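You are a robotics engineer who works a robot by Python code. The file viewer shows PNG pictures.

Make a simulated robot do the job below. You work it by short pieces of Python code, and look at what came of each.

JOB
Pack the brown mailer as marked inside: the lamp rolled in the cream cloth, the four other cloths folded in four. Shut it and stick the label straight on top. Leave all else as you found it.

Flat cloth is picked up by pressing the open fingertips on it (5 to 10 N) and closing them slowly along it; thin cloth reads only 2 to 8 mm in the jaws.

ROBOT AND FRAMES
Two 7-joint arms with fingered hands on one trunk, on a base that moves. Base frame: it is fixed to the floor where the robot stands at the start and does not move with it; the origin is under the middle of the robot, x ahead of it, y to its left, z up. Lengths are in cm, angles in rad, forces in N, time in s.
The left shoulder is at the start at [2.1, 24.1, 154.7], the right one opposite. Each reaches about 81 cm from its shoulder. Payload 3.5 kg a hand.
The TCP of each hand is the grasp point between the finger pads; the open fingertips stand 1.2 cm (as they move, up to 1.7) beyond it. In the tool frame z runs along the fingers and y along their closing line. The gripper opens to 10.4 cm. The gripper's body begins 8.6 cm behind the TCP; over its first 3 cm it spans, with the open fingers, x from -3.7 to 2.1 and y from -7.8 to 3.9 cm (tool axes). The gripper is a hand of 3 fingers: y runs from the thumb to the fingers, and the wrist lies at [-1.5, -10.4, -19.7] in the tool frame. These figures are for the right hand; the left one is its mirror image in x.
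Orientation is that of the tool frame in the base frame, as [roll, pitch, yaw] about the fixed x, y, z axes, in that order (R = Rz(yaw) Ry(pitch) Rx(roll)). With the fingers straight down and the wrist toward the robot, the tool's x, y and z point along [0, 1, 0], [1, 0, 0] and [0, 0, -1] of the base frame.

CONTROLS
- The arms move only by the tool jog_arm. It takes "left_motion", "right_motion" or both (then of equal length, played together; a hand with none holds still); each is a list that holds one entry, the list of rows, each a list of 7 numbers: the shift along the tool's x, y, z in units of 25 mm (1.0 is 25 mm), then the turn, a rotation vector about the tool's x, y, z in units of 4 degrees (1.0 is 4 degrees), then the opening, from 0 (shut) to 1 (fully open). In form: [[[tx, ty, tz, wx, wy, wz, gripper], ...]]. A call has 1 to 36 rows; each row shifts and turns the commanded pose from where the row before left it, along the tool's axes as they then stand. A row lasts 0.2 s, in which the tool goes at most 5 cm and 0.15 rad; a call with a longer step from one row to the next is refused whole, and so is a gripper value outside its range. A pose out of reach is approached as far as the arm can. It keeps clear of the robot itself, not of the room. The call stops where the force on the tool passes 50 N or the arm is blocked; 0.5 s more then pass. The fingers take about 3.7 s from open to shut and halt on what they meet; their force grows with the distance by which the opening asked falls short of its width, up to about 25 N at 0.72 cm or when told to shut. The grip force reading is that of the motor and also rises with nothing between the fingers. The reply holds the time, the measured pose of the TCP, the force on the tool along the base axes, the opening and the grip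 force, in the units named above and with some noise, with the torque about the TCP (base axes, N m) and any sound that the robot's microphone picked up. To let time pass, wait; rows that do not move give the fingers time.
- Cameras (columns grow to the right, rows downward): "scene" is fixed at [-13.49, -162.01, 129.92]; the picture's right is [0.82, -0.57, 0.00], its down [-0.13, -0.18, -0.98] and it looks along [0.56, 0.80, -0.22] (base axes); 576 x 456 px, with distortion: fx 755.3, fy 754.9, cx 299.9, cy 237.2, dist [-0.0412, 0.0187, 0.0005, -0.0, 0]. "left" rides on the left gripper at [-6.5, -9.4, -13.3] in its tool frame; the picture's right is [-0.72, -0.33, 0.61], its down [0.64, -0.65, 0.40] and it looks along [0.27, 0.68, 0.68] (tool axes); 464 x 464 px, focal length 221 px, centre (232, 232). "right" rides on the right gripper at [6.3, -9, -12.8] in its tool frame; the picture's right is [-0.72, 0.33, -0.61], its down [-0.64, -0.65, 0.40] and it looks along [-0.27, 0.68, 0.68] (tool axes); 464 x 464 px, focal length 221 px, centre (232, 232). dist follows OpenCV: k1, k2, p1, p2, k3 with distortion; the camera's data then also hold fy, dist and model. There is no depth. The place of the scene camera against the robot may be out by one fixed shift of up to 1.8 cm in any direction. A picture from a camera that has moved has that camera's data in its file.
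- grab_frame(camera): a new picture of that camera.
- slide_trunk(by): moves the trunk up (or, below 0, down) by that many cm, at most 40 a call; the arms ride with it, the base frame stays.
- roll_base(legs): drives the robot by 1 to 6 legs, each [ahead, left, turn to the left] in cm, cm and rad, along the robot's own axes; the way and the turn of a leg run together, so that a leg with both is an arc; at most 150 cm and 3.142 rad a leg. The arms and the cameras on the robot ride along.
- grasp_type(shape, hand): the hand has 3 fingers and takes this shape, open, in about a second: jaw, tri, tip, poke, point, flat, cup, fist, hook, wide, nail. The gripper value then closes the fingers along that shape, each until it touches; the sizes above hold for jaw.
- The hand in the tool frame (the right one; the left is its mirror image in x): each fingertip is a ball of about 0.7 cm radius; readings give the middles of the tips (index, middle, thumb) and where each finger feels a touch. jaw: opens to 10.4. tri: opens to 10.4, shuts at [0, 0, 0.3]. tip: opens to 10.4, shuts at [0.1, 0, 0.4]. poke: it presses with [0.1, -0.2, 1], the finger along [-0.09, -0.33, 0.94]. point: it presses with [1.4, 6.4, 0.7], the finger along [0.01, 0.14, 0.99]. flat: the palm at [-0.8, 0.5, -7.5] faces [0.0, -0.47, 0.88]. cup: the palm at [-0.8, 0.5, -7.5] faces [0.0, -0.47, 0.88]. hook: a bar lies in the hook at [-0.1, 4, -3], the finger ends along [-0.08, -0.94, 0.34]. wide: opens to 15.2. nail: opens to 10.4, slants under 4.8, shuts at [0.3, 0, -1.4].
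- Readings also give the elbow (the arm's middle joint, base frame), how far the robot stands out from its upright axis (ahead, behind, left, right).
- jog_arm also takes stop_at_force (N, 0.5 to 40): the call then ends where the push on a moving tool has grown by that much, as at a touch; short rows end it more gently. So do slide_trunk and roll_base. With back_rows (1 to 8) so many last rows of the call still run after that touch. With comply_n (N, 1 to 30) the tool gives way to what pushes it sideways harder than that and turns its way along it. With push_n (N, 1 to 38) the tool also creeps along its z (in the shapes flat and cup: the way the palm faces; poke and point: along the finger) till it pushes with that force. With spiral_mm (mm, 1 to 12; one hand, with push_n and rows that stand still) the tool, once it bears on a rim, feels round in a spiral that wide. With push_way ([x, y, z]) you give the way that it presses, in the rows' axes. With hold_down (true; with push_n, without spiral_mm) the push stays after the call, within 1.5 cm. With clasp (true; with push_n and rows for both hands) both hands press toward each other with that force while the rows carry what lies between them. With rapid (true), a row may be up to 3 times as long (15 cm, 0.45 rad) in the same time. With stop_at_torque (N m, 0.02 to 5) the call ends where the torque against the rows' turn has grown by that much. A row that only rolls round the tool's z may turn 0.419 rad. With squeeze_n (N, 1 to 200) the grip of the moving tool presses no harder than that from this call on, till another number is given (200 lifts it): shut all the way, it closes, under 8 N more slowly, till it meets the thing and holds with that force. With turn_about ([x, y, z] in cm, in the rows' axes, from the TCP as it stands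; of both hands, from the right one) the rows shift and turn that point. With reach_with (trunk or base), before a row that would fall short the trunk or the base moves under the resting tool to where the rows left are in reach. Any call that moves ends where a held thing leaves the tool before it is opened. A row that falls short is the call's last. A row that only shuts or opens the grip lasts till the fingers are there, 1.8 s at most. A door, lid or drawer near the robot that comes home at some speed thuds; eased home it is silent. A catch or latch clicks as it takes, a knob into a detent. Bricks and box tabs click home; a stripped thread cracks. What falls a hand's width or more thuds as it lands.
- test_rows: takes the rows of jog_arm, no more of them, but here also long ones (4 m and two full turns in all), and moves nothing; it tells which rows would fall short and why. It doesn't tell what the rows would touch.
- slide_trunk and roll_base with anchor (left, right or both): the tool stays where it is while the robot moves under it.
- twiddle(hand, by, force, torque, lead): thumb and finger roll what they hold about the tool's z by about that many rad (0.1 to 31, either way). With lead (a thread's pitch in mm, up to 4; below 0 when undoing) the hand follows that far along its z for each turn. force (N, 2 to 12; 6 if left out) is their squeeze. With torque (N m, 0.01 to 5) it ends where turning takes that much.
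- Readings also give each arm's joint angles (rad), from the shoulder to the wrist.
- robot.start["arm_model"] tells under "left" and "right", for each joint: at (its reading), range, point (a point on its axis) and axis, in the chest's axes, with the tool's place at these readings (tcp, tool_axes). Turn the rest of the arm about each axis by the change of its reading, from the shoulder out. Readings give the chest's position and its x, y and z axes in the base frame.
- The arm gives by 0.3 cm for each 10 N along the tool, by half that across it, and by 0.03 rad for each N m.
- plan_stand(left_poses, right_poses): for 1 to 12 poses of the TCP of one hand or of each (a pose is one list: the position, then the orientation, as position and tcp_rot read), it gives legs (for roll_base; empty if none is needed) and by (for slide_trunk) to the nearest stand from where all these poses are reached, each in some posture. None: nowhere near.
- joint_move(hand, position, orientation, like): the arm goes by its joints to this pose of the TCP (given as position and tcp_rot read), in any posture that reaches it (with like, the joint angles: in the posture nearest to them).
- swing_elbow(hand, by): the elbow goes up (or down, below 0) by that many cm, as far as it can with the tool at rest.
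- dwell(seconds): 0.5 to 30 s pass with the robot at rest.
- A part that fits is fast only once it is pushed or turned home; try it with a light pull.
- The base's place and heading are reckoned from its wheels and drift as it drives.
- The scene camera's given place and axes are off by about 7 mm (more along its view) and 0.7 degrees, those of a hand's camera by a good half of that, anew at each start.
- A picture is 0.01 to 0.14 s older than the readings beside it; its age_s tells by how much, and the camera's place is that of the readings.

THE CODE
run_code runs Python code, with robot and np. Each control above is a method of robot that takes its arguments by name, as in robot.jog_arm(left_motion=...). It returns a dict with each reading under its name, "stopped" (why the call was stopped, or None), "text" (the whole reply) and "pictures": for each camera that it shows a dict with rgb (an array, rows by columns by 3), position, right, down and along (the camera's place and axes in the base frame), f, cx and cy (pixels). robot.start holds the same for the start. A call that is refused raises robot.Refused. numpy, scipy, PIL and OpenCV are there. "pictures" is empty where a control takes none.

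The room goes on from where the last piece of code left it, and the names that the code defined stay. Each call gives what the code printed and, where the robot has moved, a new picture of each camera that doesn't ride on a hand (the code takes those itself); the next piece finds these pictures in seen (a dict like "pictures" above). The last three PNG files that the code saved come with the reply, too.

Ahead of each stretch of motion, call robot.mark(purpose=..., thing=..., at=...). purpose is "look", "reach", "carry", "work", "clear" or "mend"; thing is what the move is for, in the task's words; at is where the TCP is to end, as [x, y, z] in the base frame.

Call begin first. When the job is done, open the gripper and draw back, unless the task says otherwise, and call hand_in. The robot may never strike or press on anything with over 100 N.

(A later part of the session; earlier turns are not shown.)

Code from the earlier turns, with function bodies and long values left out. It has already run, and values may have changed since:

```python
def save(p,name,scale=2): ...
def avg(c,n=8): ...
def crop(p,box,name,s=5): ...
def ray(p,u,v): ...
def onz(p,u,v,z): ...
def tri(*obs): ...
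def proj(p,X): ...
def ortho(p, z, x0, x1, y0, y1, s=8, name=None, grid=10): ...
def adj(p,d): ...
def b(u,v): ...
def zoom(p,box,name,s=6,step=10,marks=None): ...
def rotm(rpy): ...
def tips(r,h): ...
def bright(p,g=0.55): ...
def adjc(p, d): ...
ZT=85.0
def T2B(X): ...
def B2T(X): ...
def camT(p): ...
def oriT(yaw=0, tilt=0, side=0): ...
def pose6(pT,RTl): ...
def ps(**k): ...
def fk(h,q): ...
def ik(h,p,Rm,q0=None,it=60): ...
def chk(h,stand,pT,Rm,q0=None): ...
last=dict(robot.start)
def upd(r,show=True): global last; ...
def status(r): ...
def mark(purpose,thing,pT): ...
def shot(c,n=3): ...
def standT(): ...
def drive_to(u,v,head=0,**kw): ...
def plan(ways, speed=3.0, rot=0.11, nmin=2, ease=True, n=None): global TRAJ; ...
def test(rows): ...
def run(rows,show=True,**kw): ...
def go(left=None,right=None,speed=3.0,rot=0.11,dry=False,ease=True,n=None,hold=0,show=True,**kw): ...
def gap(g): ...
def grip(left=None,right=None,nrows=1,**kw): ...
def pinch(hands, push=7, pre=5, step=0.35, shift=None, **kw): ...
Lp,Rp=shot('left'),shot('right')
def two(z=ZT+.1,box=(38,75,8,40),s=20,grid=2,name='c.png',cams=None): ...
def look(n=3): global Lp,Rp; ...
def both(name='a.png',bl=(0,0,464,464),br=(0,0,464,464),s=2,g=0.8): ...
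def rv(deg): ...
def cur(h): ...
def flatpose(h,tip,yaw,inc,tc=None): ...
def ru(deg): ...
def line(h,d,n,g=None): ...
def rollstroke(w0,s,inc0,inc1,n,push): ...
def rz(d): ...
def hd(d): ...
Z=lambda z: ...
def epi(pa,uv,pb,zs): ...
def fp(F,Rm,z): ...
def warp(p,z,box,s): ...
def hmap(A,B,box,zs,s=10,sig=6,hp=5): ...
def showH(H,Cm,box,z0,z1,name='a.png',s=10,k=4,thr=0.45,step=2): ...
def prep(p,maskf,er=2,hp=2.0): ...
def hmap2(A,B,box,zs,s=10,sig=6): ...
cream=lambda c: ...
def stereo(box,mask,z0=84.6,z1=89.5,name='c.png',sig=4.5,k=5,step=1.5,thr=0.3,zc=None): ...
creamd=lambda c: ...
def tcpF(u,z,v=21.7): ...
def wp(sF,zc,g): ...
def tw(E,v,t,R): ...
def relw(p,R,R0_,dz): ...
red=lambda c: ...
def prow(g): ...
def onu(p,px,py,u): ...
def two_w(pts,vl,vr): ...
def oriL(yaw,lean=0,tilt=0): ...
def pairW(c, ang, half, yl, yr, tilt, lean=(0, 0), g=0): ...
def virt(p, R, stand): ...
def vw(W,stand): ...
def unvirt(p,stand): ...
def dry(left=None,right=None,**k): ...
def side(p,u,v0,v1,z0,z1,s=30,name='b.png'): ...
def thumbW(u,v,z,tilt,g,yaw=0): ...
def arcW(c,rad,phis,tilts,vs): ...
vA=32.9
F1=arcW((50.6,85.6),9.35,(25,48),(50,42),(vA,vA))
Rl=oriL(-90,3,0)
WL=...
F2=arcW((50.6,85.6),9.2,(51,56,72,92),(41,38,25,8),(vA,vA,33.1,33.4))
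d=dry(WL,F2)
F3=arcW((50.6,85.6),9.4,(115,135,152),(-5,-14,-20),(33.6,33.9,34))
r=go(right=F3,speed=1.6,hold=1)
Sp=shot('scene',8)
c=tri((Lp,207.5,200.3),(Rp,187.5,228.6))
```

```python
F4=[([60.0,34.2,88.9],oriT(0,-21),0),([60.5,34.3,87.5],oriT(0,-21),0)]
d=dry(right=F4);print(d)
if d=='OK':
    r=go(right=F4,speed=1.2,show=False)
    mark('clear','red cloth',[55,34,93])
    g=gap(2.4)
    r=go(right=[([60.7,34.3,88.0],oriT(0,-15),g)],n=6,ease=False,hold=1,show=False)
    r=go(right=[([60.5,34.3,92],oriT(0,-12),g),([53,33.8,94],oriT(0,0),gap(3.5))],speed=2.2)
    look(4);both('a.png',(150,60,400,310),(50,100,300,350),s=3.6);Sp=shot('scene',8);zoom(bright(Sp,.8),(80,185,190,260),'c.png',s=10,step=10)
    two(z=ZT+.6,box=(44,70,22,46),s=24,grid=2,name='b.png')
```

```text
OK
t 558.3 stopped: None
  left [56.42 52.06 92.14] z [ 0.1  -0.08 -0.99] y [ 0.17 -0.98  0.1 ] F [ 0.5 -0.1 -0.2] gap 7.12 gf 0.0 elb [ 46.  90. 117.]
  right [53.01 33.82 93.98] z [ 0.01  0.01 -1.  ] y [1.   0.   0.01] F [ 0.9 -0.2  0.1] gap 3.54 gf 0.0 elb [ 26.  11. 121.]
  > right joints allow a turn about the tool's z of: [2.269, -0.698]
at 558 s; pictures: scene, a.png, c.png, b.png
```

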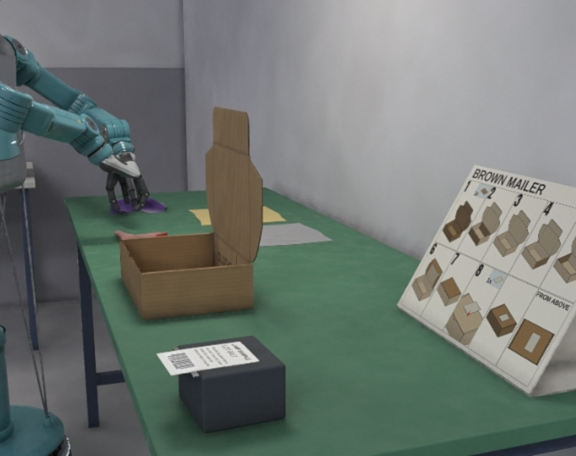

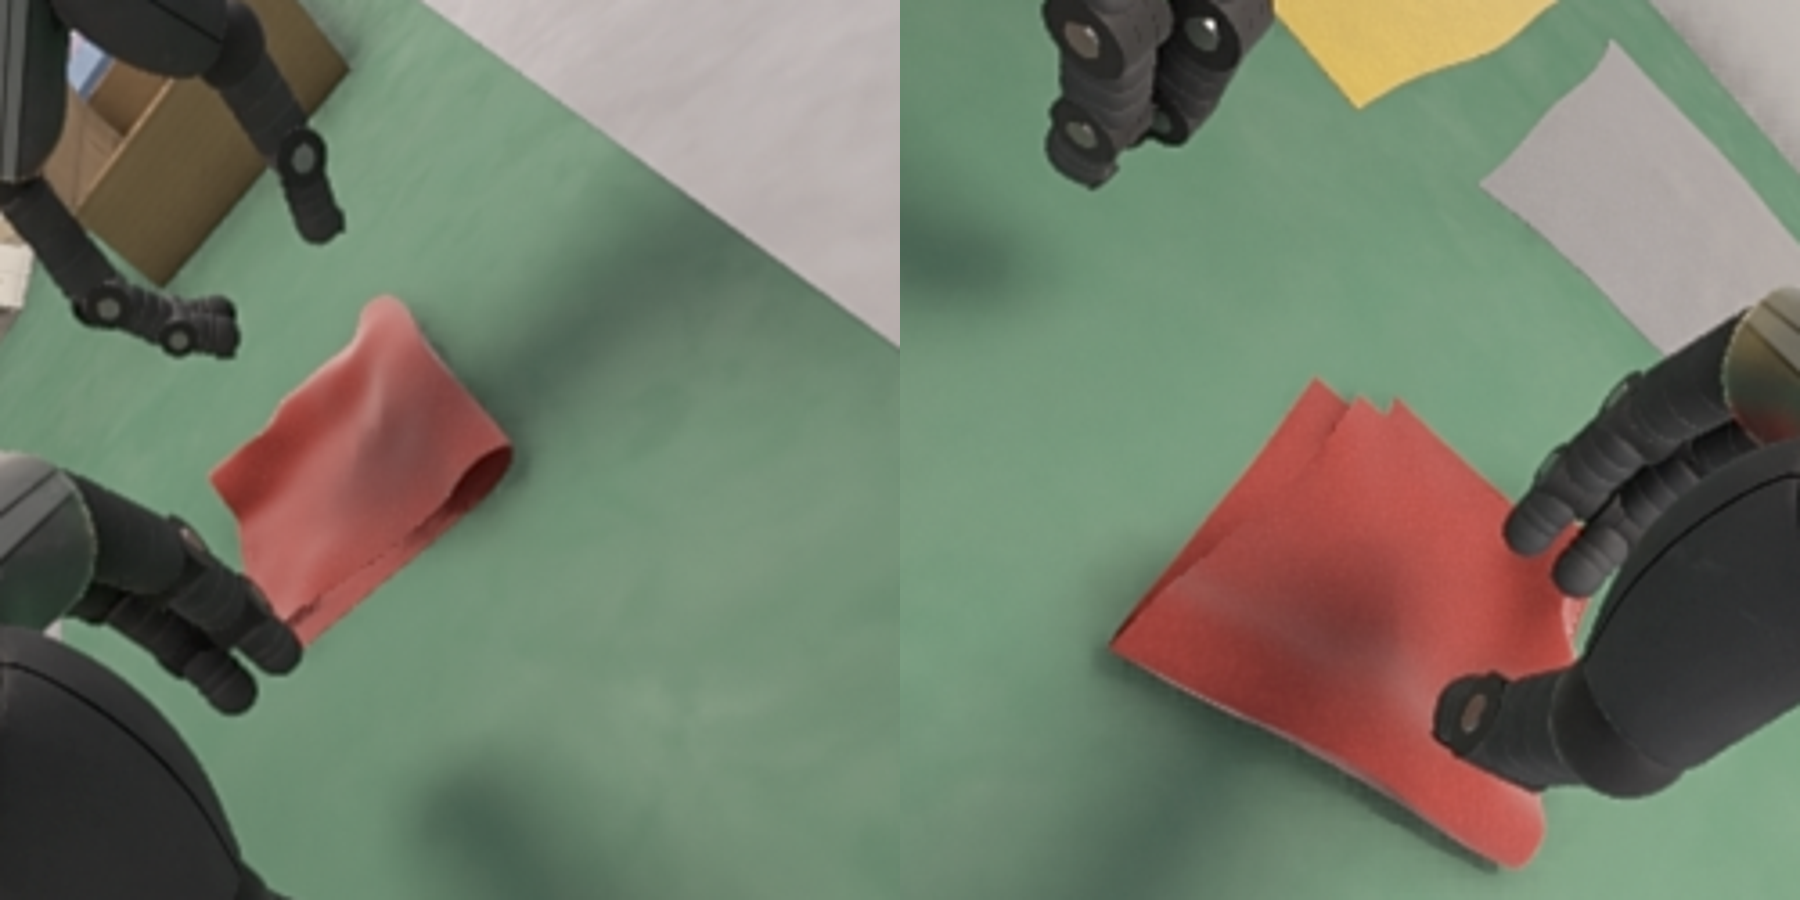

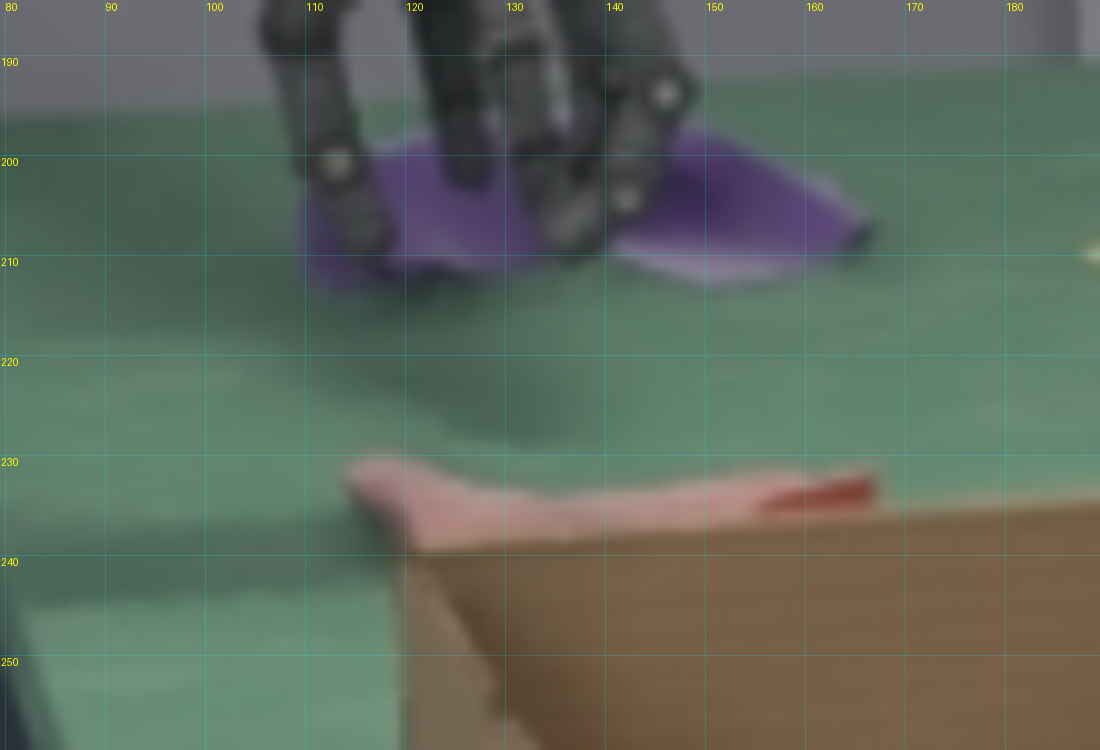

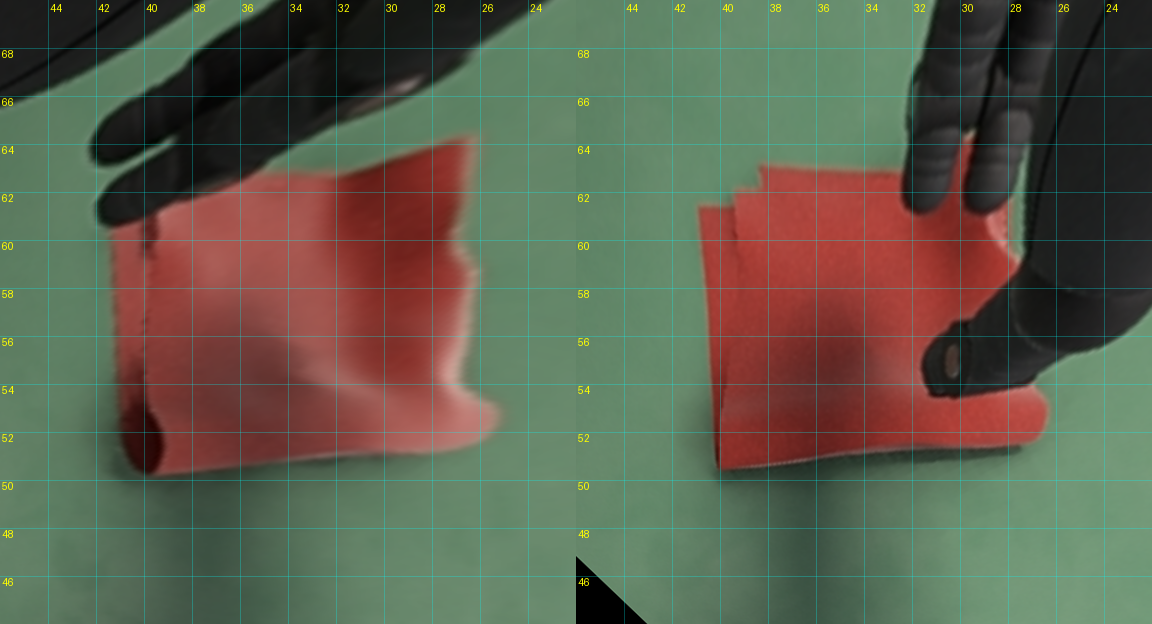

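```python
def pinch_fixed(h,g0,fixed='fingers',push=5,pre=3,step=0.42,sq=12,final=True):
    # close from g0 while one side stays where it is
    n=int(np.ceil((g0-1.25)/step));gs=list(np.linspace(g0,1.25,n+1));sg={'fingers':1,'thumb':-1,None:0}[fixed]
    rr=[prow(g0) for _ in range(pre)]
    for i in range(n):
        x=prow(gs[i+1]);x[1]=sg*(gs[i]-gs[i+1])/2/2.5;rr.append(x)
    if final:
        x=prow(0.5);x[1]=sg*0.4/2.5;rr+=[x,prow(0),prow(0)]
    return run({h:rr},push_n=push,squeeze_n=sq)
mark('reach','red cloth',[51.7,33.8,86.7])
r=go(right=[([51.8,33.8,90],oriT(4,6),gap(3.1)),([51.7,33.8,86.75],oriT(4,7),gap(3.1))],speed=2,show=False)
mark('work','red cloth',[53.1,33.9,86.3])
r=pinch_fixed('right',3.1)
look(4);both('a.png',(150,60,400,310),(50,150,300,400),s=3.6)
print([B2T(t).round(2) for t in tips(last,'right')],last['right_fingertips'])
```

```text
t 562.5 stopped: None
  left [56.4  52.06 92.11] z [ 0.1  -0.08 -0.99] y [ 0.17 -0.98  0.1 ] F [ 0.5 -0.7 -0.3] gap 7.12 gf 0.1 elb [ 46.  90. 117.]
  right [53.15 33.83 85.94] z [ 0.12  0.01 -0.99] y [0.99 0.07 0.13] F [-1.  -0.5  4.9] gap 1.09 gf 11.7 elb [ 23.  12. 116.]
  > left_mean force: [0.31, -0.48, -0.06]
  > right_mean force: [-0.93, -0.52, 4.78]
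  > right_touch: [-, -, [0.55, -1.01, 1.03]]
  > right joints allow a turn about the tool's z of: [1.92, -1.92]
[array([53.91, 34.52, 85.95]), array([54.17, 32.78, 86.18]), array([52.38, 33.86, 86.02])] [[0.64, 0.77, 0.34], [-1.12, 0.93, 0.13], [0.09, -0.78, 0.07]]
at 563 s; pictures: scene, a.png
```

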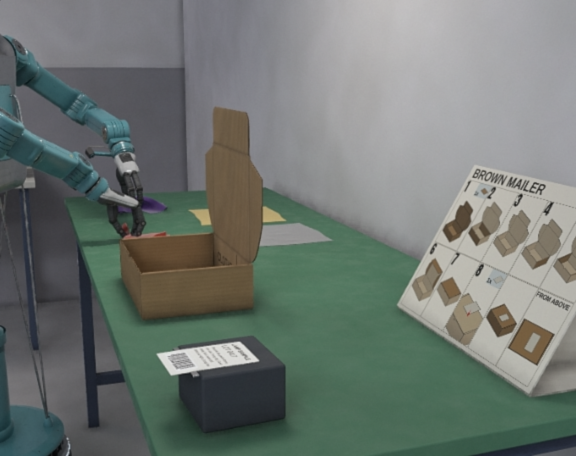

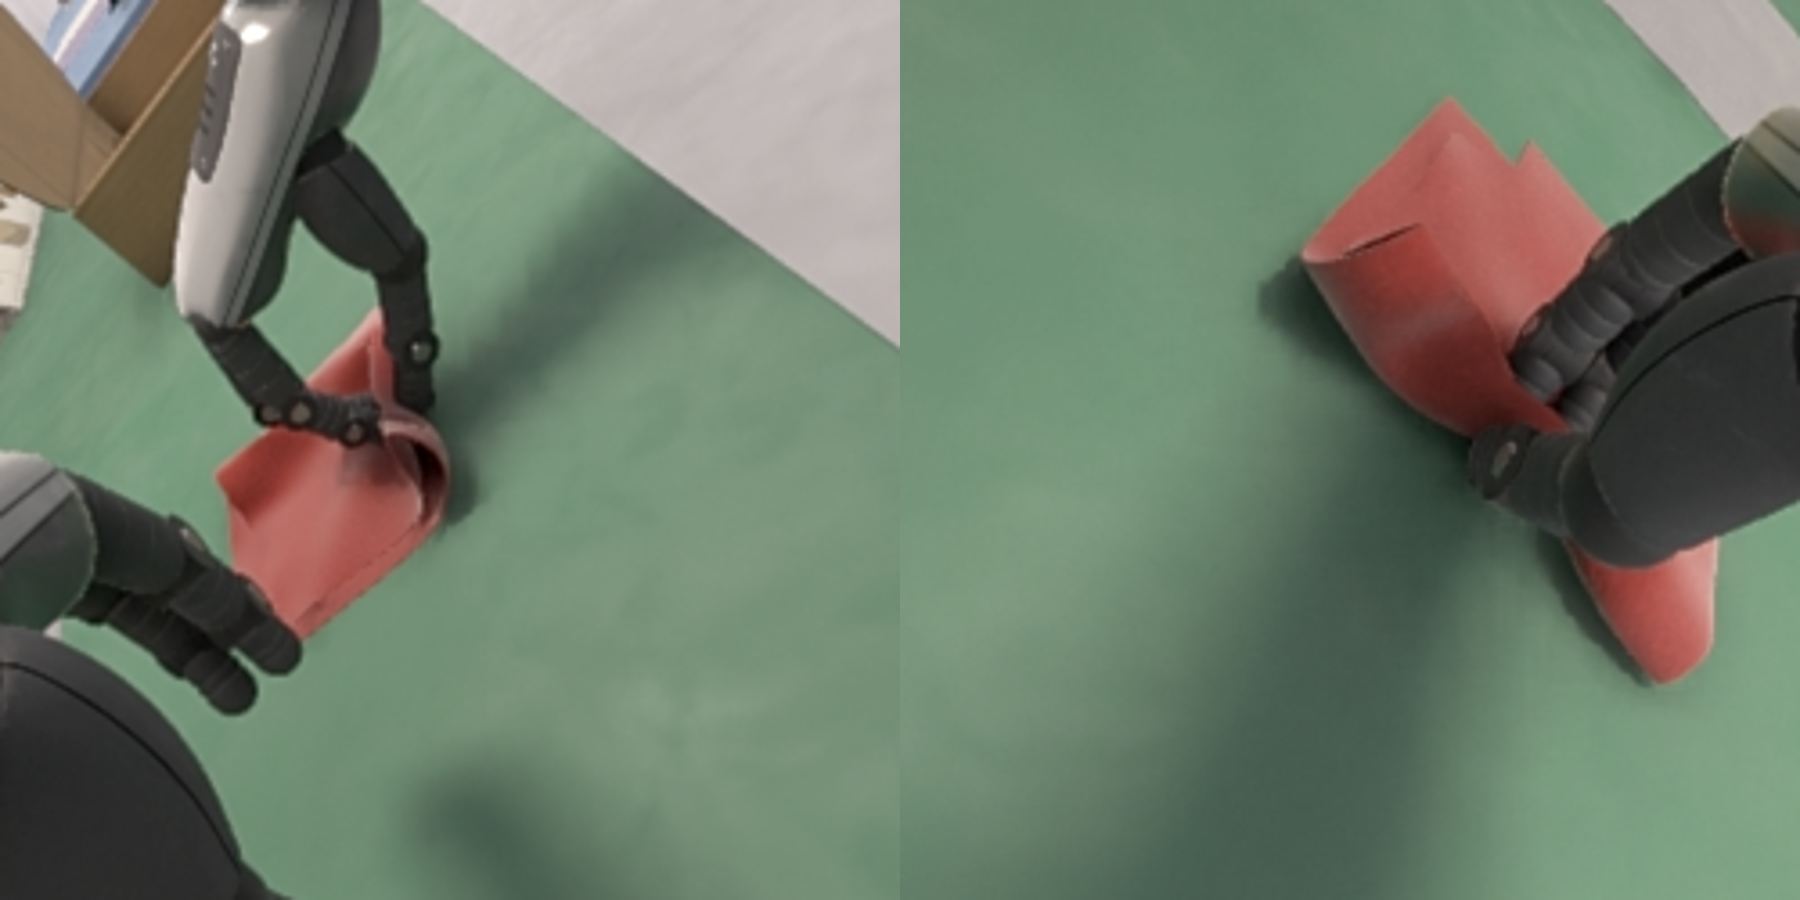

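```python
st=(15,38,0)
W1=[([55,33.8,90],oriT(4,8),0),([55,32,96],oriT(-3,5),0),([48,24,99],oriT(-20,0),0)]
W2=[([48,10,99],oriT(-3,0),0),([43.6,-3,98.6],oriT(0,0),0),([43.8,-12.6,97.8],oriT(0,0),0)]
W3=[([50,-12.6,96.4],oriT(0,-5),0),([55,-12.6,93.6],oriT(0,-6),0),([58.2,-12.6,90.3],oriT(0,-6),0),([60,-12.6,87.4],oriT(0,-5),0)]
print(dry(right=W1),dry(right=W1[-1:]+vw(W2+W3,st),speed=4.5))
mark('carry','red cloth',[60,-12.6,87.4])
r=go(right=W1,speed=2.5)
look(3);both('a.png',s=2)
```

```text
OK right hand would fall short: row 11 (row 11: joint 4 at its end (1 is at the shoulder); short by 3.0 cm and 0.0 rad; another posture of the arm reaches the last pose; with reach_with the robot looks for a place from which the rows are in reach)
right 
t 565.3 stopped: None
  left [56.43 52.05 92.11] z [ 0.1  -0.08 -0.99] y [ 0.17 -0.98  0.1 ] F [ 0.5 -0.8 -0.1] gap 7.12 gf 0.1 elb [ 46.  90. 117.]
  right [47.98 24.07 99.  ] z [-0.01 -0.01 -1.  ] y [ 0.94 -0.34 -0.  ] F [1.4 0.1 0.5] gap 0.59 gf 12.0 elb [ 20.   5. 123.]
  > right joints allow a turn about the tool's z of: [1.92, -3.84]
at 566 s; pictures: scene, a.png
```

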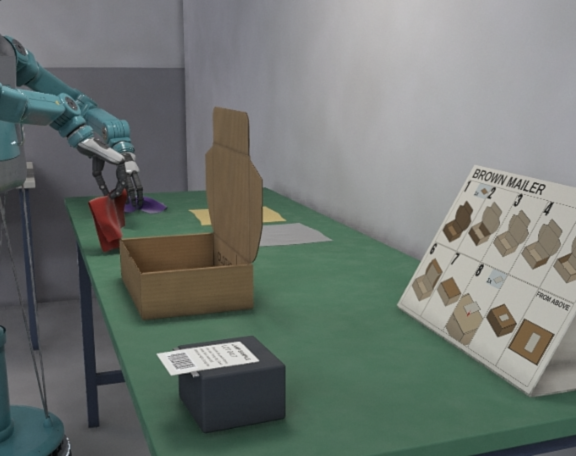

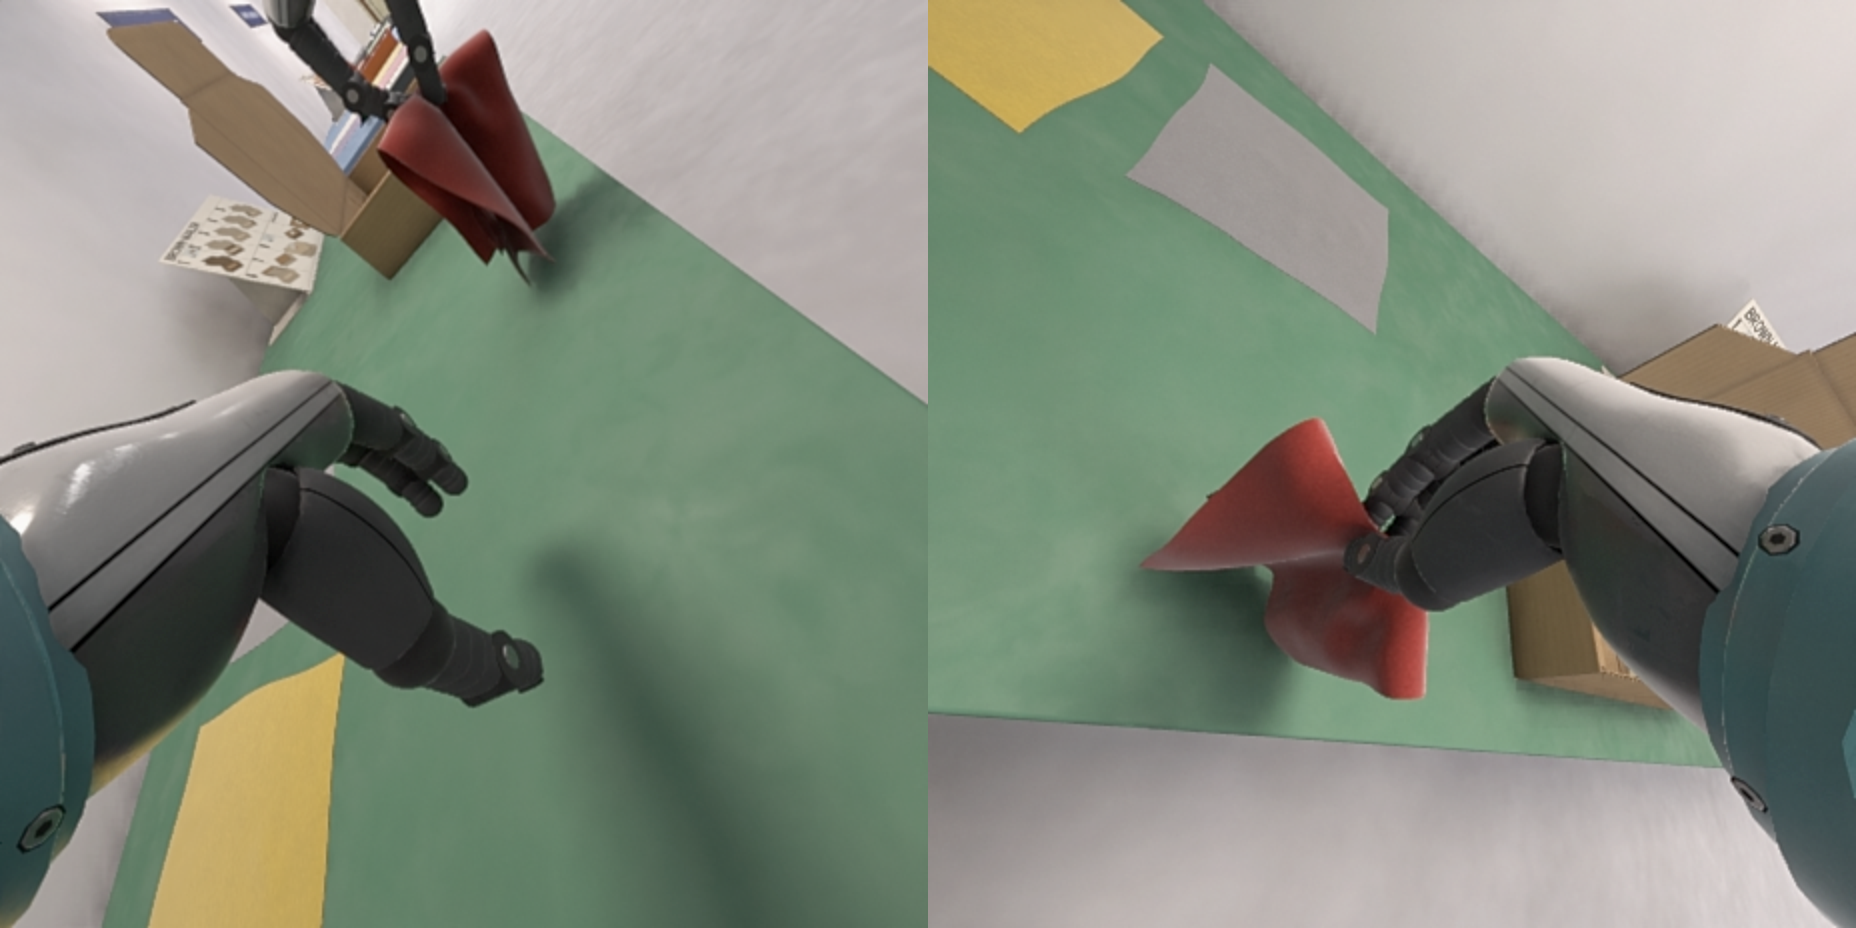

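```python
r=drive_to(14.5,37,0)
for W2 in ([([51,7,98.5],oriT(0,-4),0),([44.5,-1,98],oriT(0,-8),0),([44.3,-12.6,97.6],oriT(0,-6),0)],
           [([51,7,98.5],oriT(0,-8),0),([44.5,-1,98],oriT(0,-14),0),([44.3,-12.6,97.6],oriT(0,-8),0)]):
    d=dry(right=W2+W3);print(d)
    if d=='OK':break
look(3);both('a.png',s=2)
```

```text
t 568.0 stopped: None
  left [55.86 54.74 92.1 ] z [ 0.12 -0.03 -0.99] y [ 0.57 -0.82  0.09] F [ 0.7 -0.  -0.2] gap 7.12 gf 0.1 elb [ 30.  85. 117.]
  right [60.19 25.85 99.  ] z [-0.   -0.01 -1.  ] y [ 1.    0.09 -0.  ] F [ 0.8  0.  -0.4] gap 0.59 gf 12.3 elb [ 43.  -3. 123.]
stand (array([15.175, 37.117]), np.float64(0.0035642381551184155)) [26.04, 31.32, 132.24]
OK
at 569 s; pictures: scene, a.png
```

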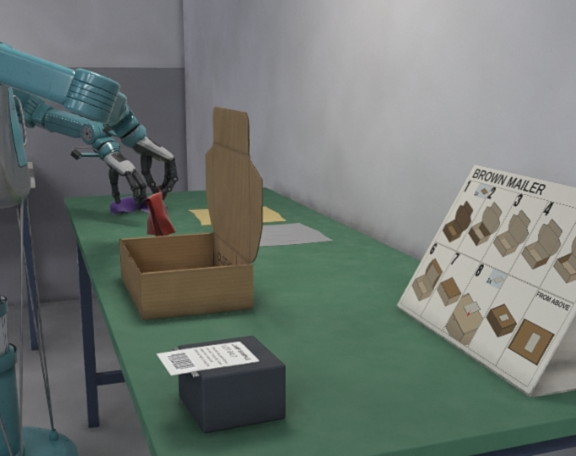

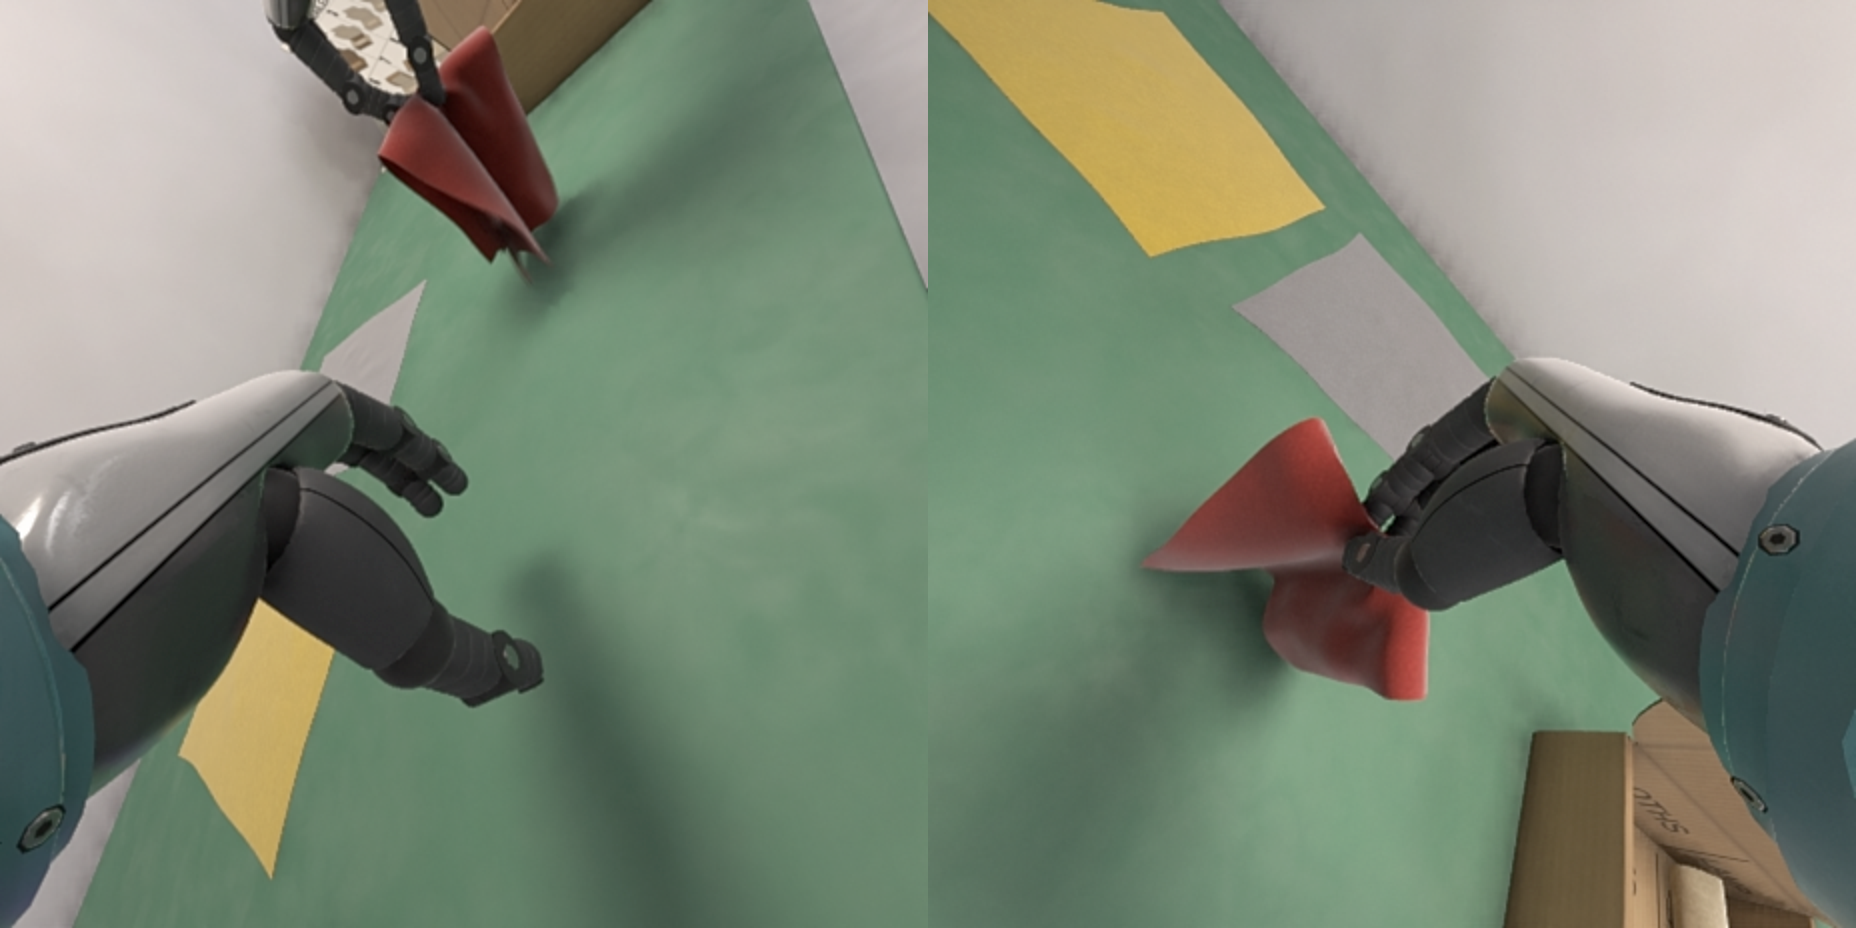

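```python
print(onz(Rp,303,366,85),onz(Rp,350,367,93.2),onz(Rp,152,153,85.1))
for tl in (-8,-14,-20):
    W2=[([51,14,98.5],oriT(0,tl/2),0),([44.2,4,98],oriT(0,tl),0),([43.8,-6,97.8],oriT(0,tl),0),([44.3,-12.6,97.6],oriT(0,-7),0)]
    d=dry(right=W2+W3);print(d)
    if d=='OK':break
if d=='OK':
    r=go(right=W2,speed=3)
    look(3);both('a.png',s=2)
    ortho(Rp,93.2,42,72,-36,4,20,'b.png',2)
```

```text
[67.884 -1.431 85.   ] [67.957 -1.629 93.2  ] [78.094 41.648 85.1  ]
OK
t 573.4 stopped: None
  left [55.85 54.75 92.1 ] z [ 0.12 -0.03 -0.99] y [ 0.57 -0.82  0.1 ] F [ 0.3 -0.1  0.1] gap 7.12 gf 0.0 elb [ 30.  85. 117.]
  right [ 44.3  -12.58  97.65] z [-0.12 -0.   -0.99] y [ 0.99 -0.   -0.12] F [ 0.7  0.3 -0.1] gap 0.59 gf 11.9 elb [ 14. -17. 135.]
  > right joints allow a turn about the tool's z of: [2.443, 0.0]
at 574 s; pictures: scene, a.png, b.png
```

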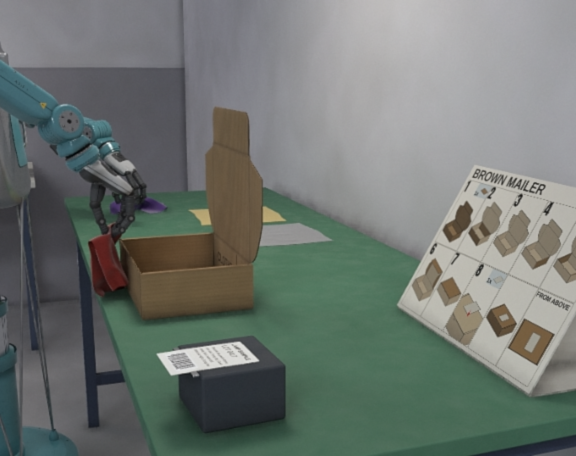

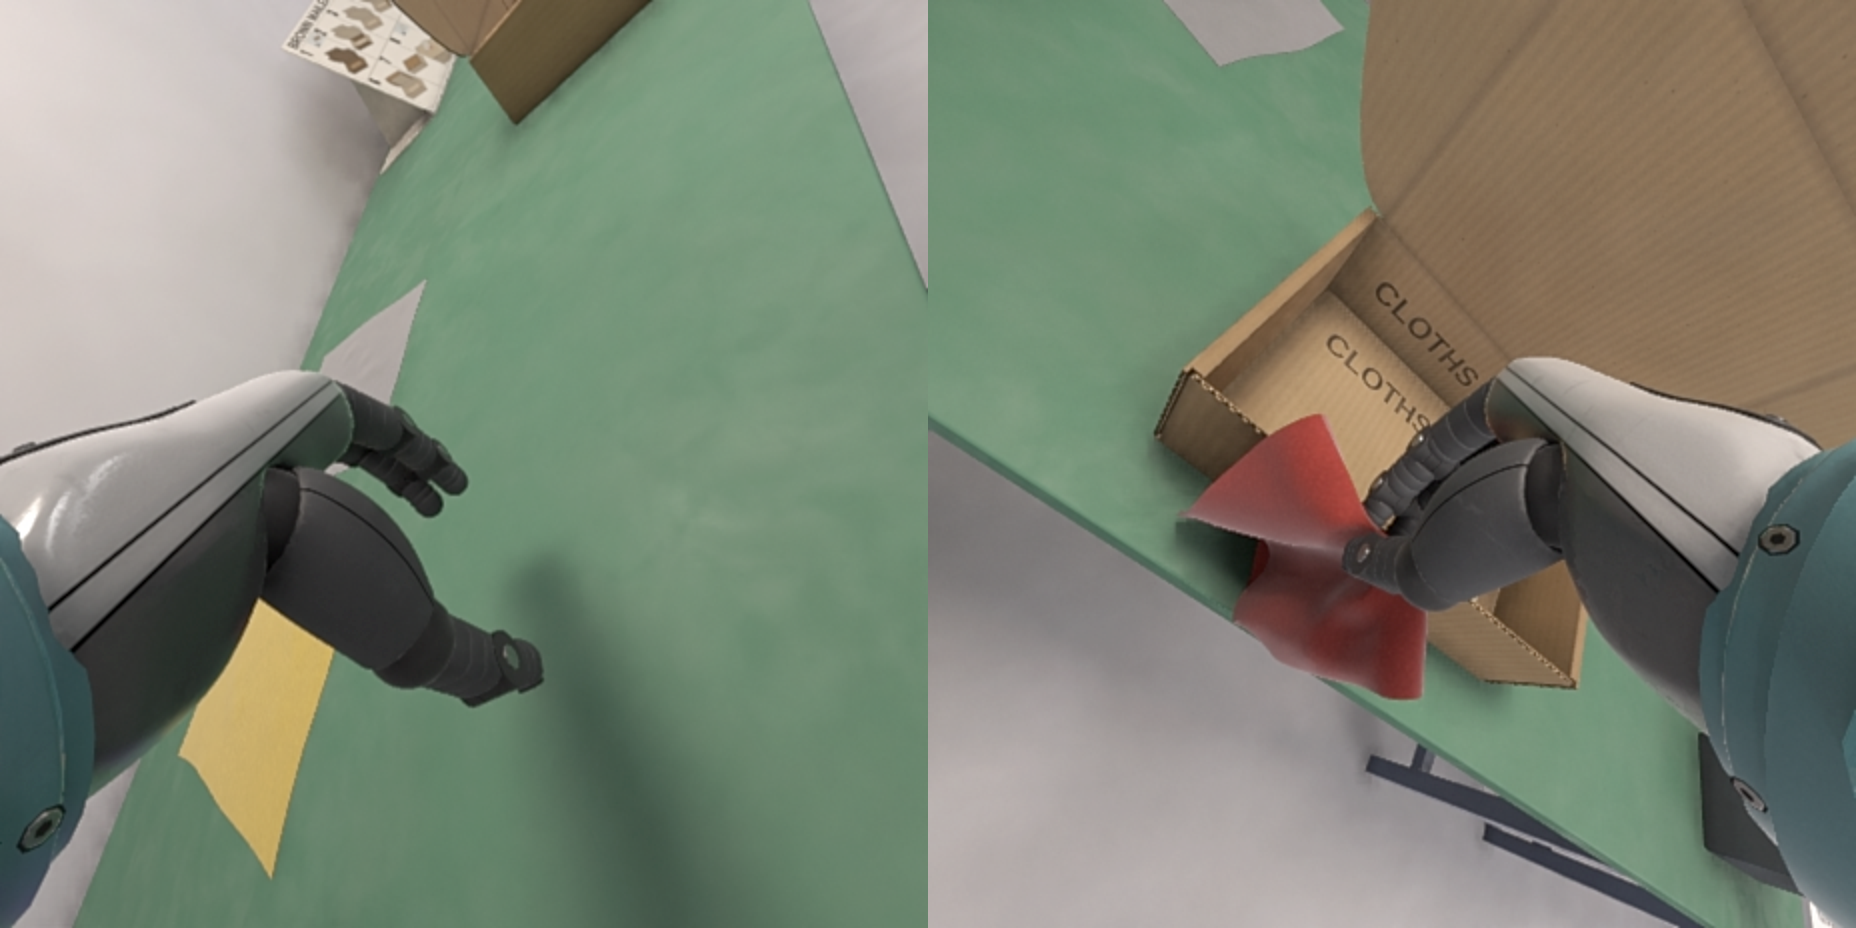

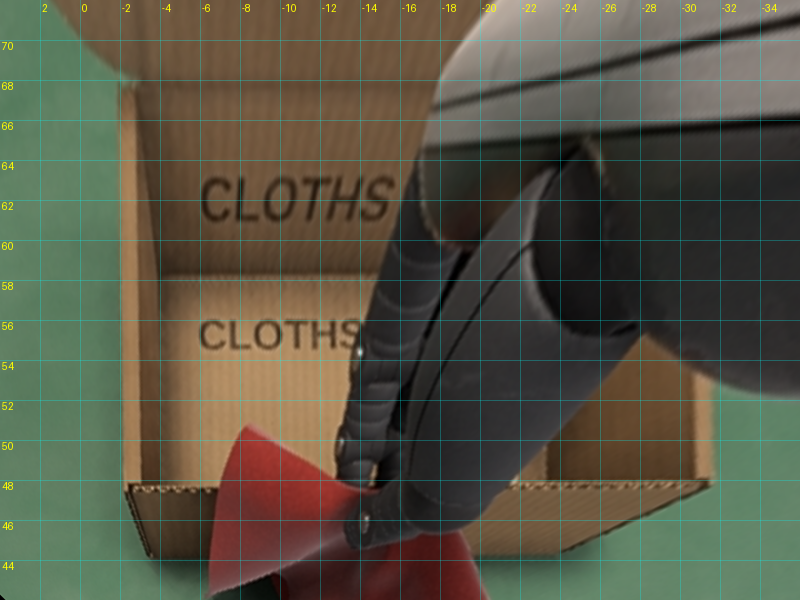

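```python
W3=[([50.5,-12.4,96.4],oriT(0,-6),0),([55.5,-12.3,93.7],oriT(0,-6),0),([58.6,-12.2,90.4],oriT(0,-6),0),([60.5,-12.2,87.5],oriT(0,-6),0)]
d=dry(right=W3);print(d)
r=go(right=W3,speed=1.6,stop_at_force=8)
look(3);save(bright(Rp,.8),'a.png');ortho(Rp,86,44,70,-34,2,22,'b.png',2)
```

```text
OK
t 582.0 stopped: None
  left [55.84 54.75 92.11] z [ 0.12 -0.03 -0.99] y [ 0.57 -0.82  0.09] F [ 0.8  0.2 -0.1] gap 7.12 gf 0.0 elb [ 30.  85. 117.]
  right [ 60.46 -12.09  87.43] z [-0.1   0.01 -0.99] y [ 0.99 -0.   -0.1 ] F [ 0.5 -0.3  0.3] gap 0.59 gf 12.1 elb [ 30. -14. 125.]
  > right joints allow a turn about the tool's z of: [0.0, 0.0]
at 582 s; pictures: scene, a.png, b.png
```

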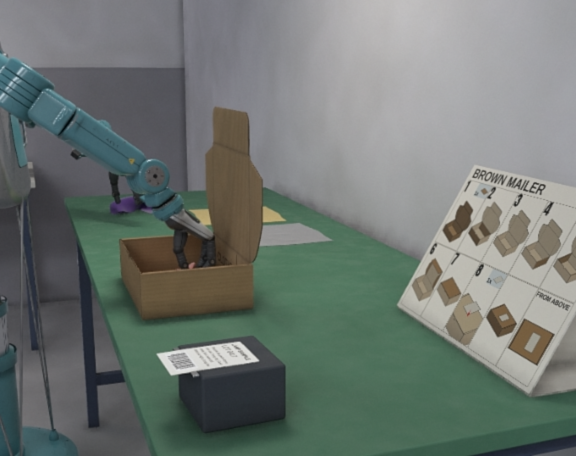

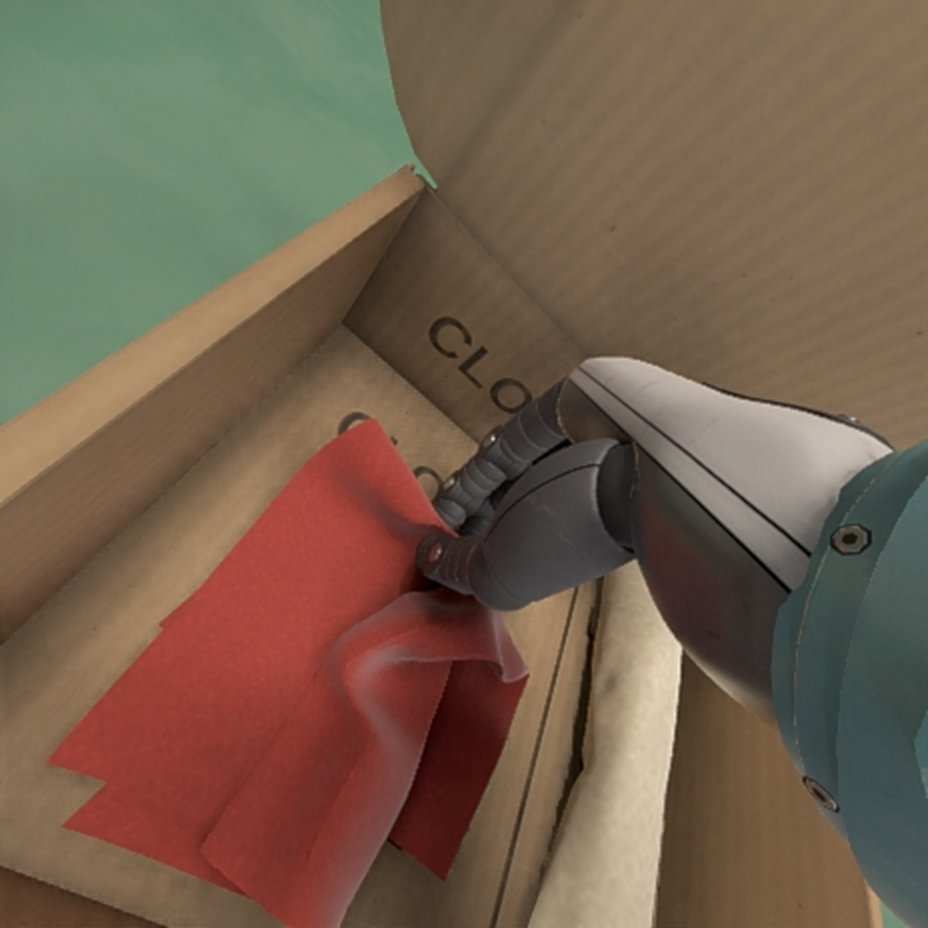

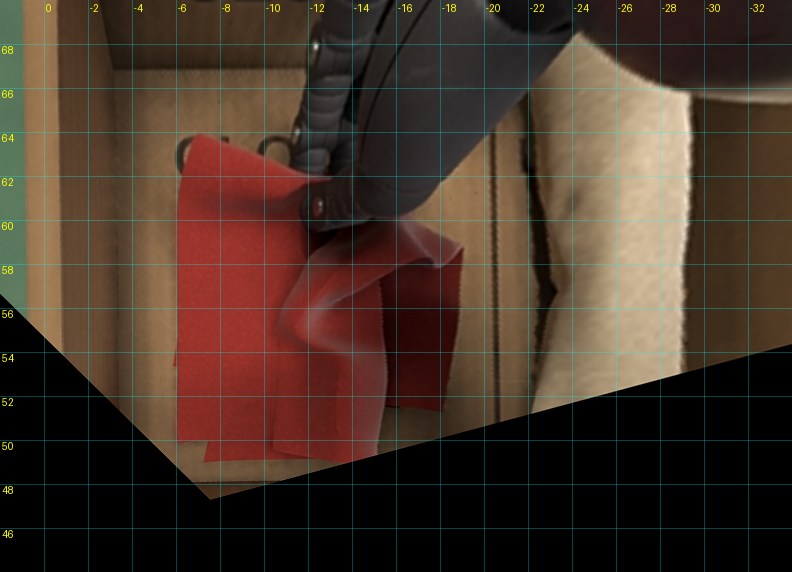

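```python
mark('clear','red cloth',[57,-13,94])
g=gap(2.6)
r=go(right=[([60.2,-12.1,88.0],oriT(0,-4),g)],n=5,ease=False,hold=1,show=False)
r=go(right=[([60,-12.1,91.5],oriT(0,-2),g),([58,-15,95],oriT(0,0),gap(1.6))],speed=2.2)
look(4);save(bright(Rp,.8),'a.png');ortho(Rp,86,44,70,-26,2,30,'b.png',2)
```

```text
t 585.2 stopped: None
  left [55.85 54.75 92.1 ] z [ 0.12 -0.03 -0.99] y [ 0.57 -0.82  0.1 ] F [ 0.4  0.2 -0.1] gap 7.12 gf 0.2 elb [ 30.  85. 117.]
  right [ 58.06 -14.96  95.01] z [-0. -0. -1.] y [ 1. -0. -0.] F [ 0.7  0.6 -1.1] gap 1.73 gf 0.1 elb [ 24. -17. 129.]
  > right joints allow a turn about the tool's z of: [0.0, 0.0]
at 585 s; pictures: scene, a.png, b.png
```

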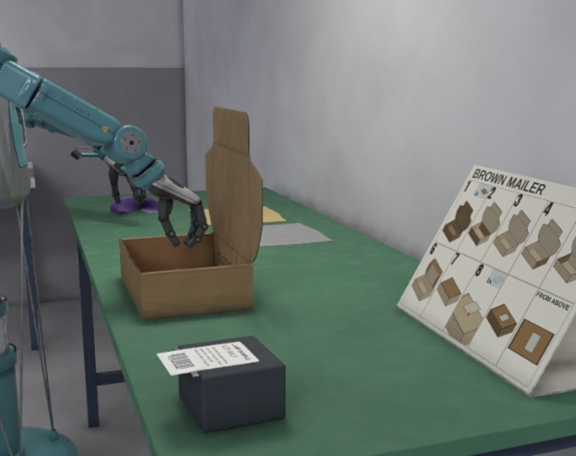

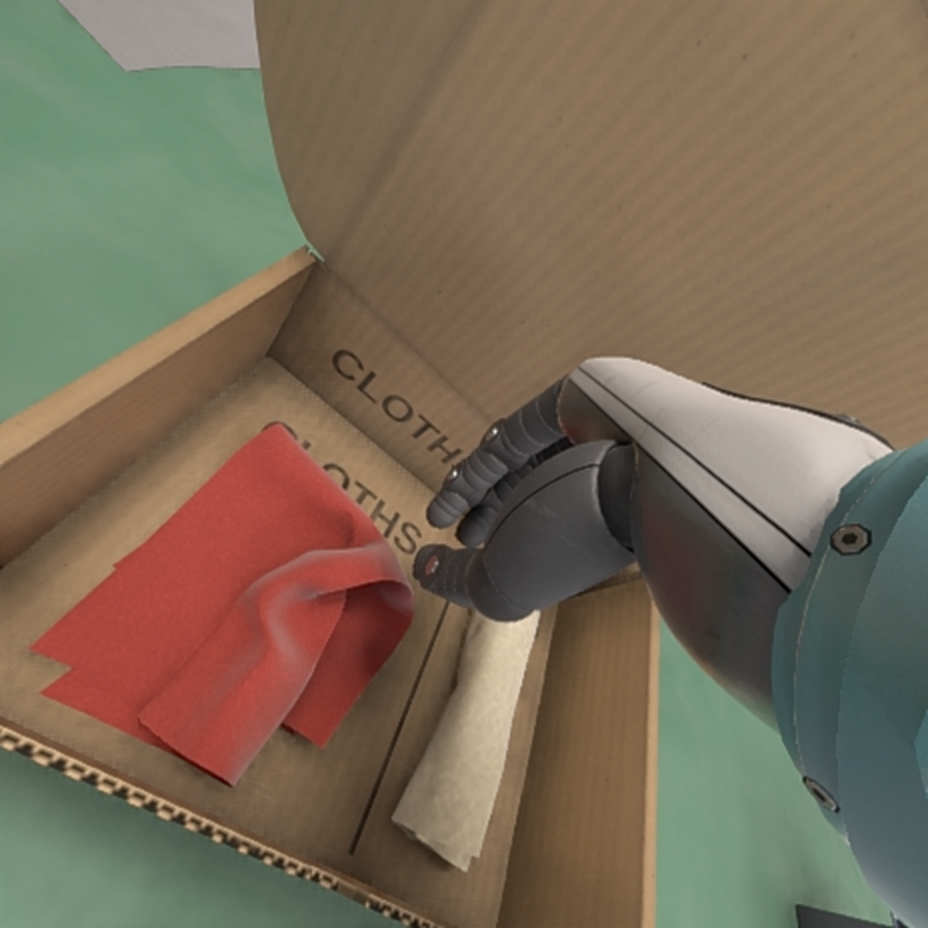

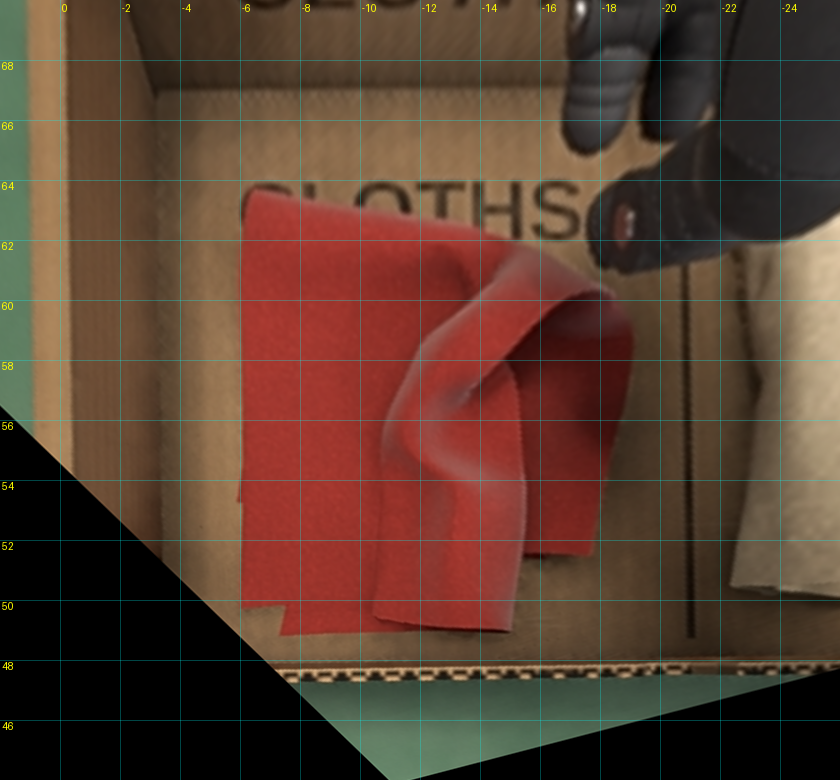

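```python
print(last['right_joint angles'])
g=gap(2.5)
WR=[([55.5,-13,96.5],oriT(-45,2),g),([53.8,-10.2,93],oriT(-90,4),g),([53.6,-9.9,87.1],oriT(-90,4),g)]
print(dry(right=WR),dry(right=WR+[([53.6,-13.7,86.6],oriT(-90,3),gap(10))]))
```

```text
[1.068, 1.491, -1.559, 1.597, 1.293, -0.398, 0.302]
OK OK
at 585 s; pictures: scene
```

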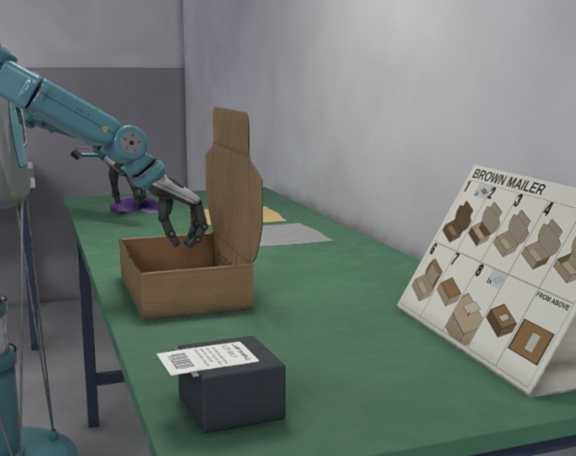

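```python
mark('mend','red cloth',[53.6,-13.7,86.6])
r=go(right=WR,speed=2.2,rot=.13,show=False)
gs=list(np.linspace(2.5,10,12));rr=[prow(2.5) for _ in range(4)]
for i in range(11):
    x=prow(gs[i+1]);x[1]=(gs[i+1]-gs[i])/2/2.5;rr.append(x)
r=run({'right':rr},push_n=3)
look(4);save(bright(Rp,.8),'a.png');ortho(Rp,86,44,70,-26,2,30,'b.png',2)
print([B2T(t).round(2) for t in tips(last,'right')])
```

```text
t 593.1 stopped: None
  left [55.85 54.74 92.11] z [ 0.12 -0.03 -0.99] y [ 0.57 -0.82  0.1 ] F [ 0.6 -0.6  0.1] gap 7.12 gf 0.1 elb [ 30.  85. 117.]
  right [ 53.53 -13.67  86.73] z [ 0.   -0.07 -1.  ] y [-0.   -1.    0.07] F [1.  0.6 0.2] gap 9.39 gf 0.0 elb [ 32. -12. 122.]
  > right joints allow a turn about the tool's z of: [1.745, -1.745]
[array([ 54.14, -19.38,  86.77]), array([ 52.43, -19.43,  86.64]), array([53.49, -7.53, 86.3 ])]
at 593 s; pictures: scene, a.png, b.png
```

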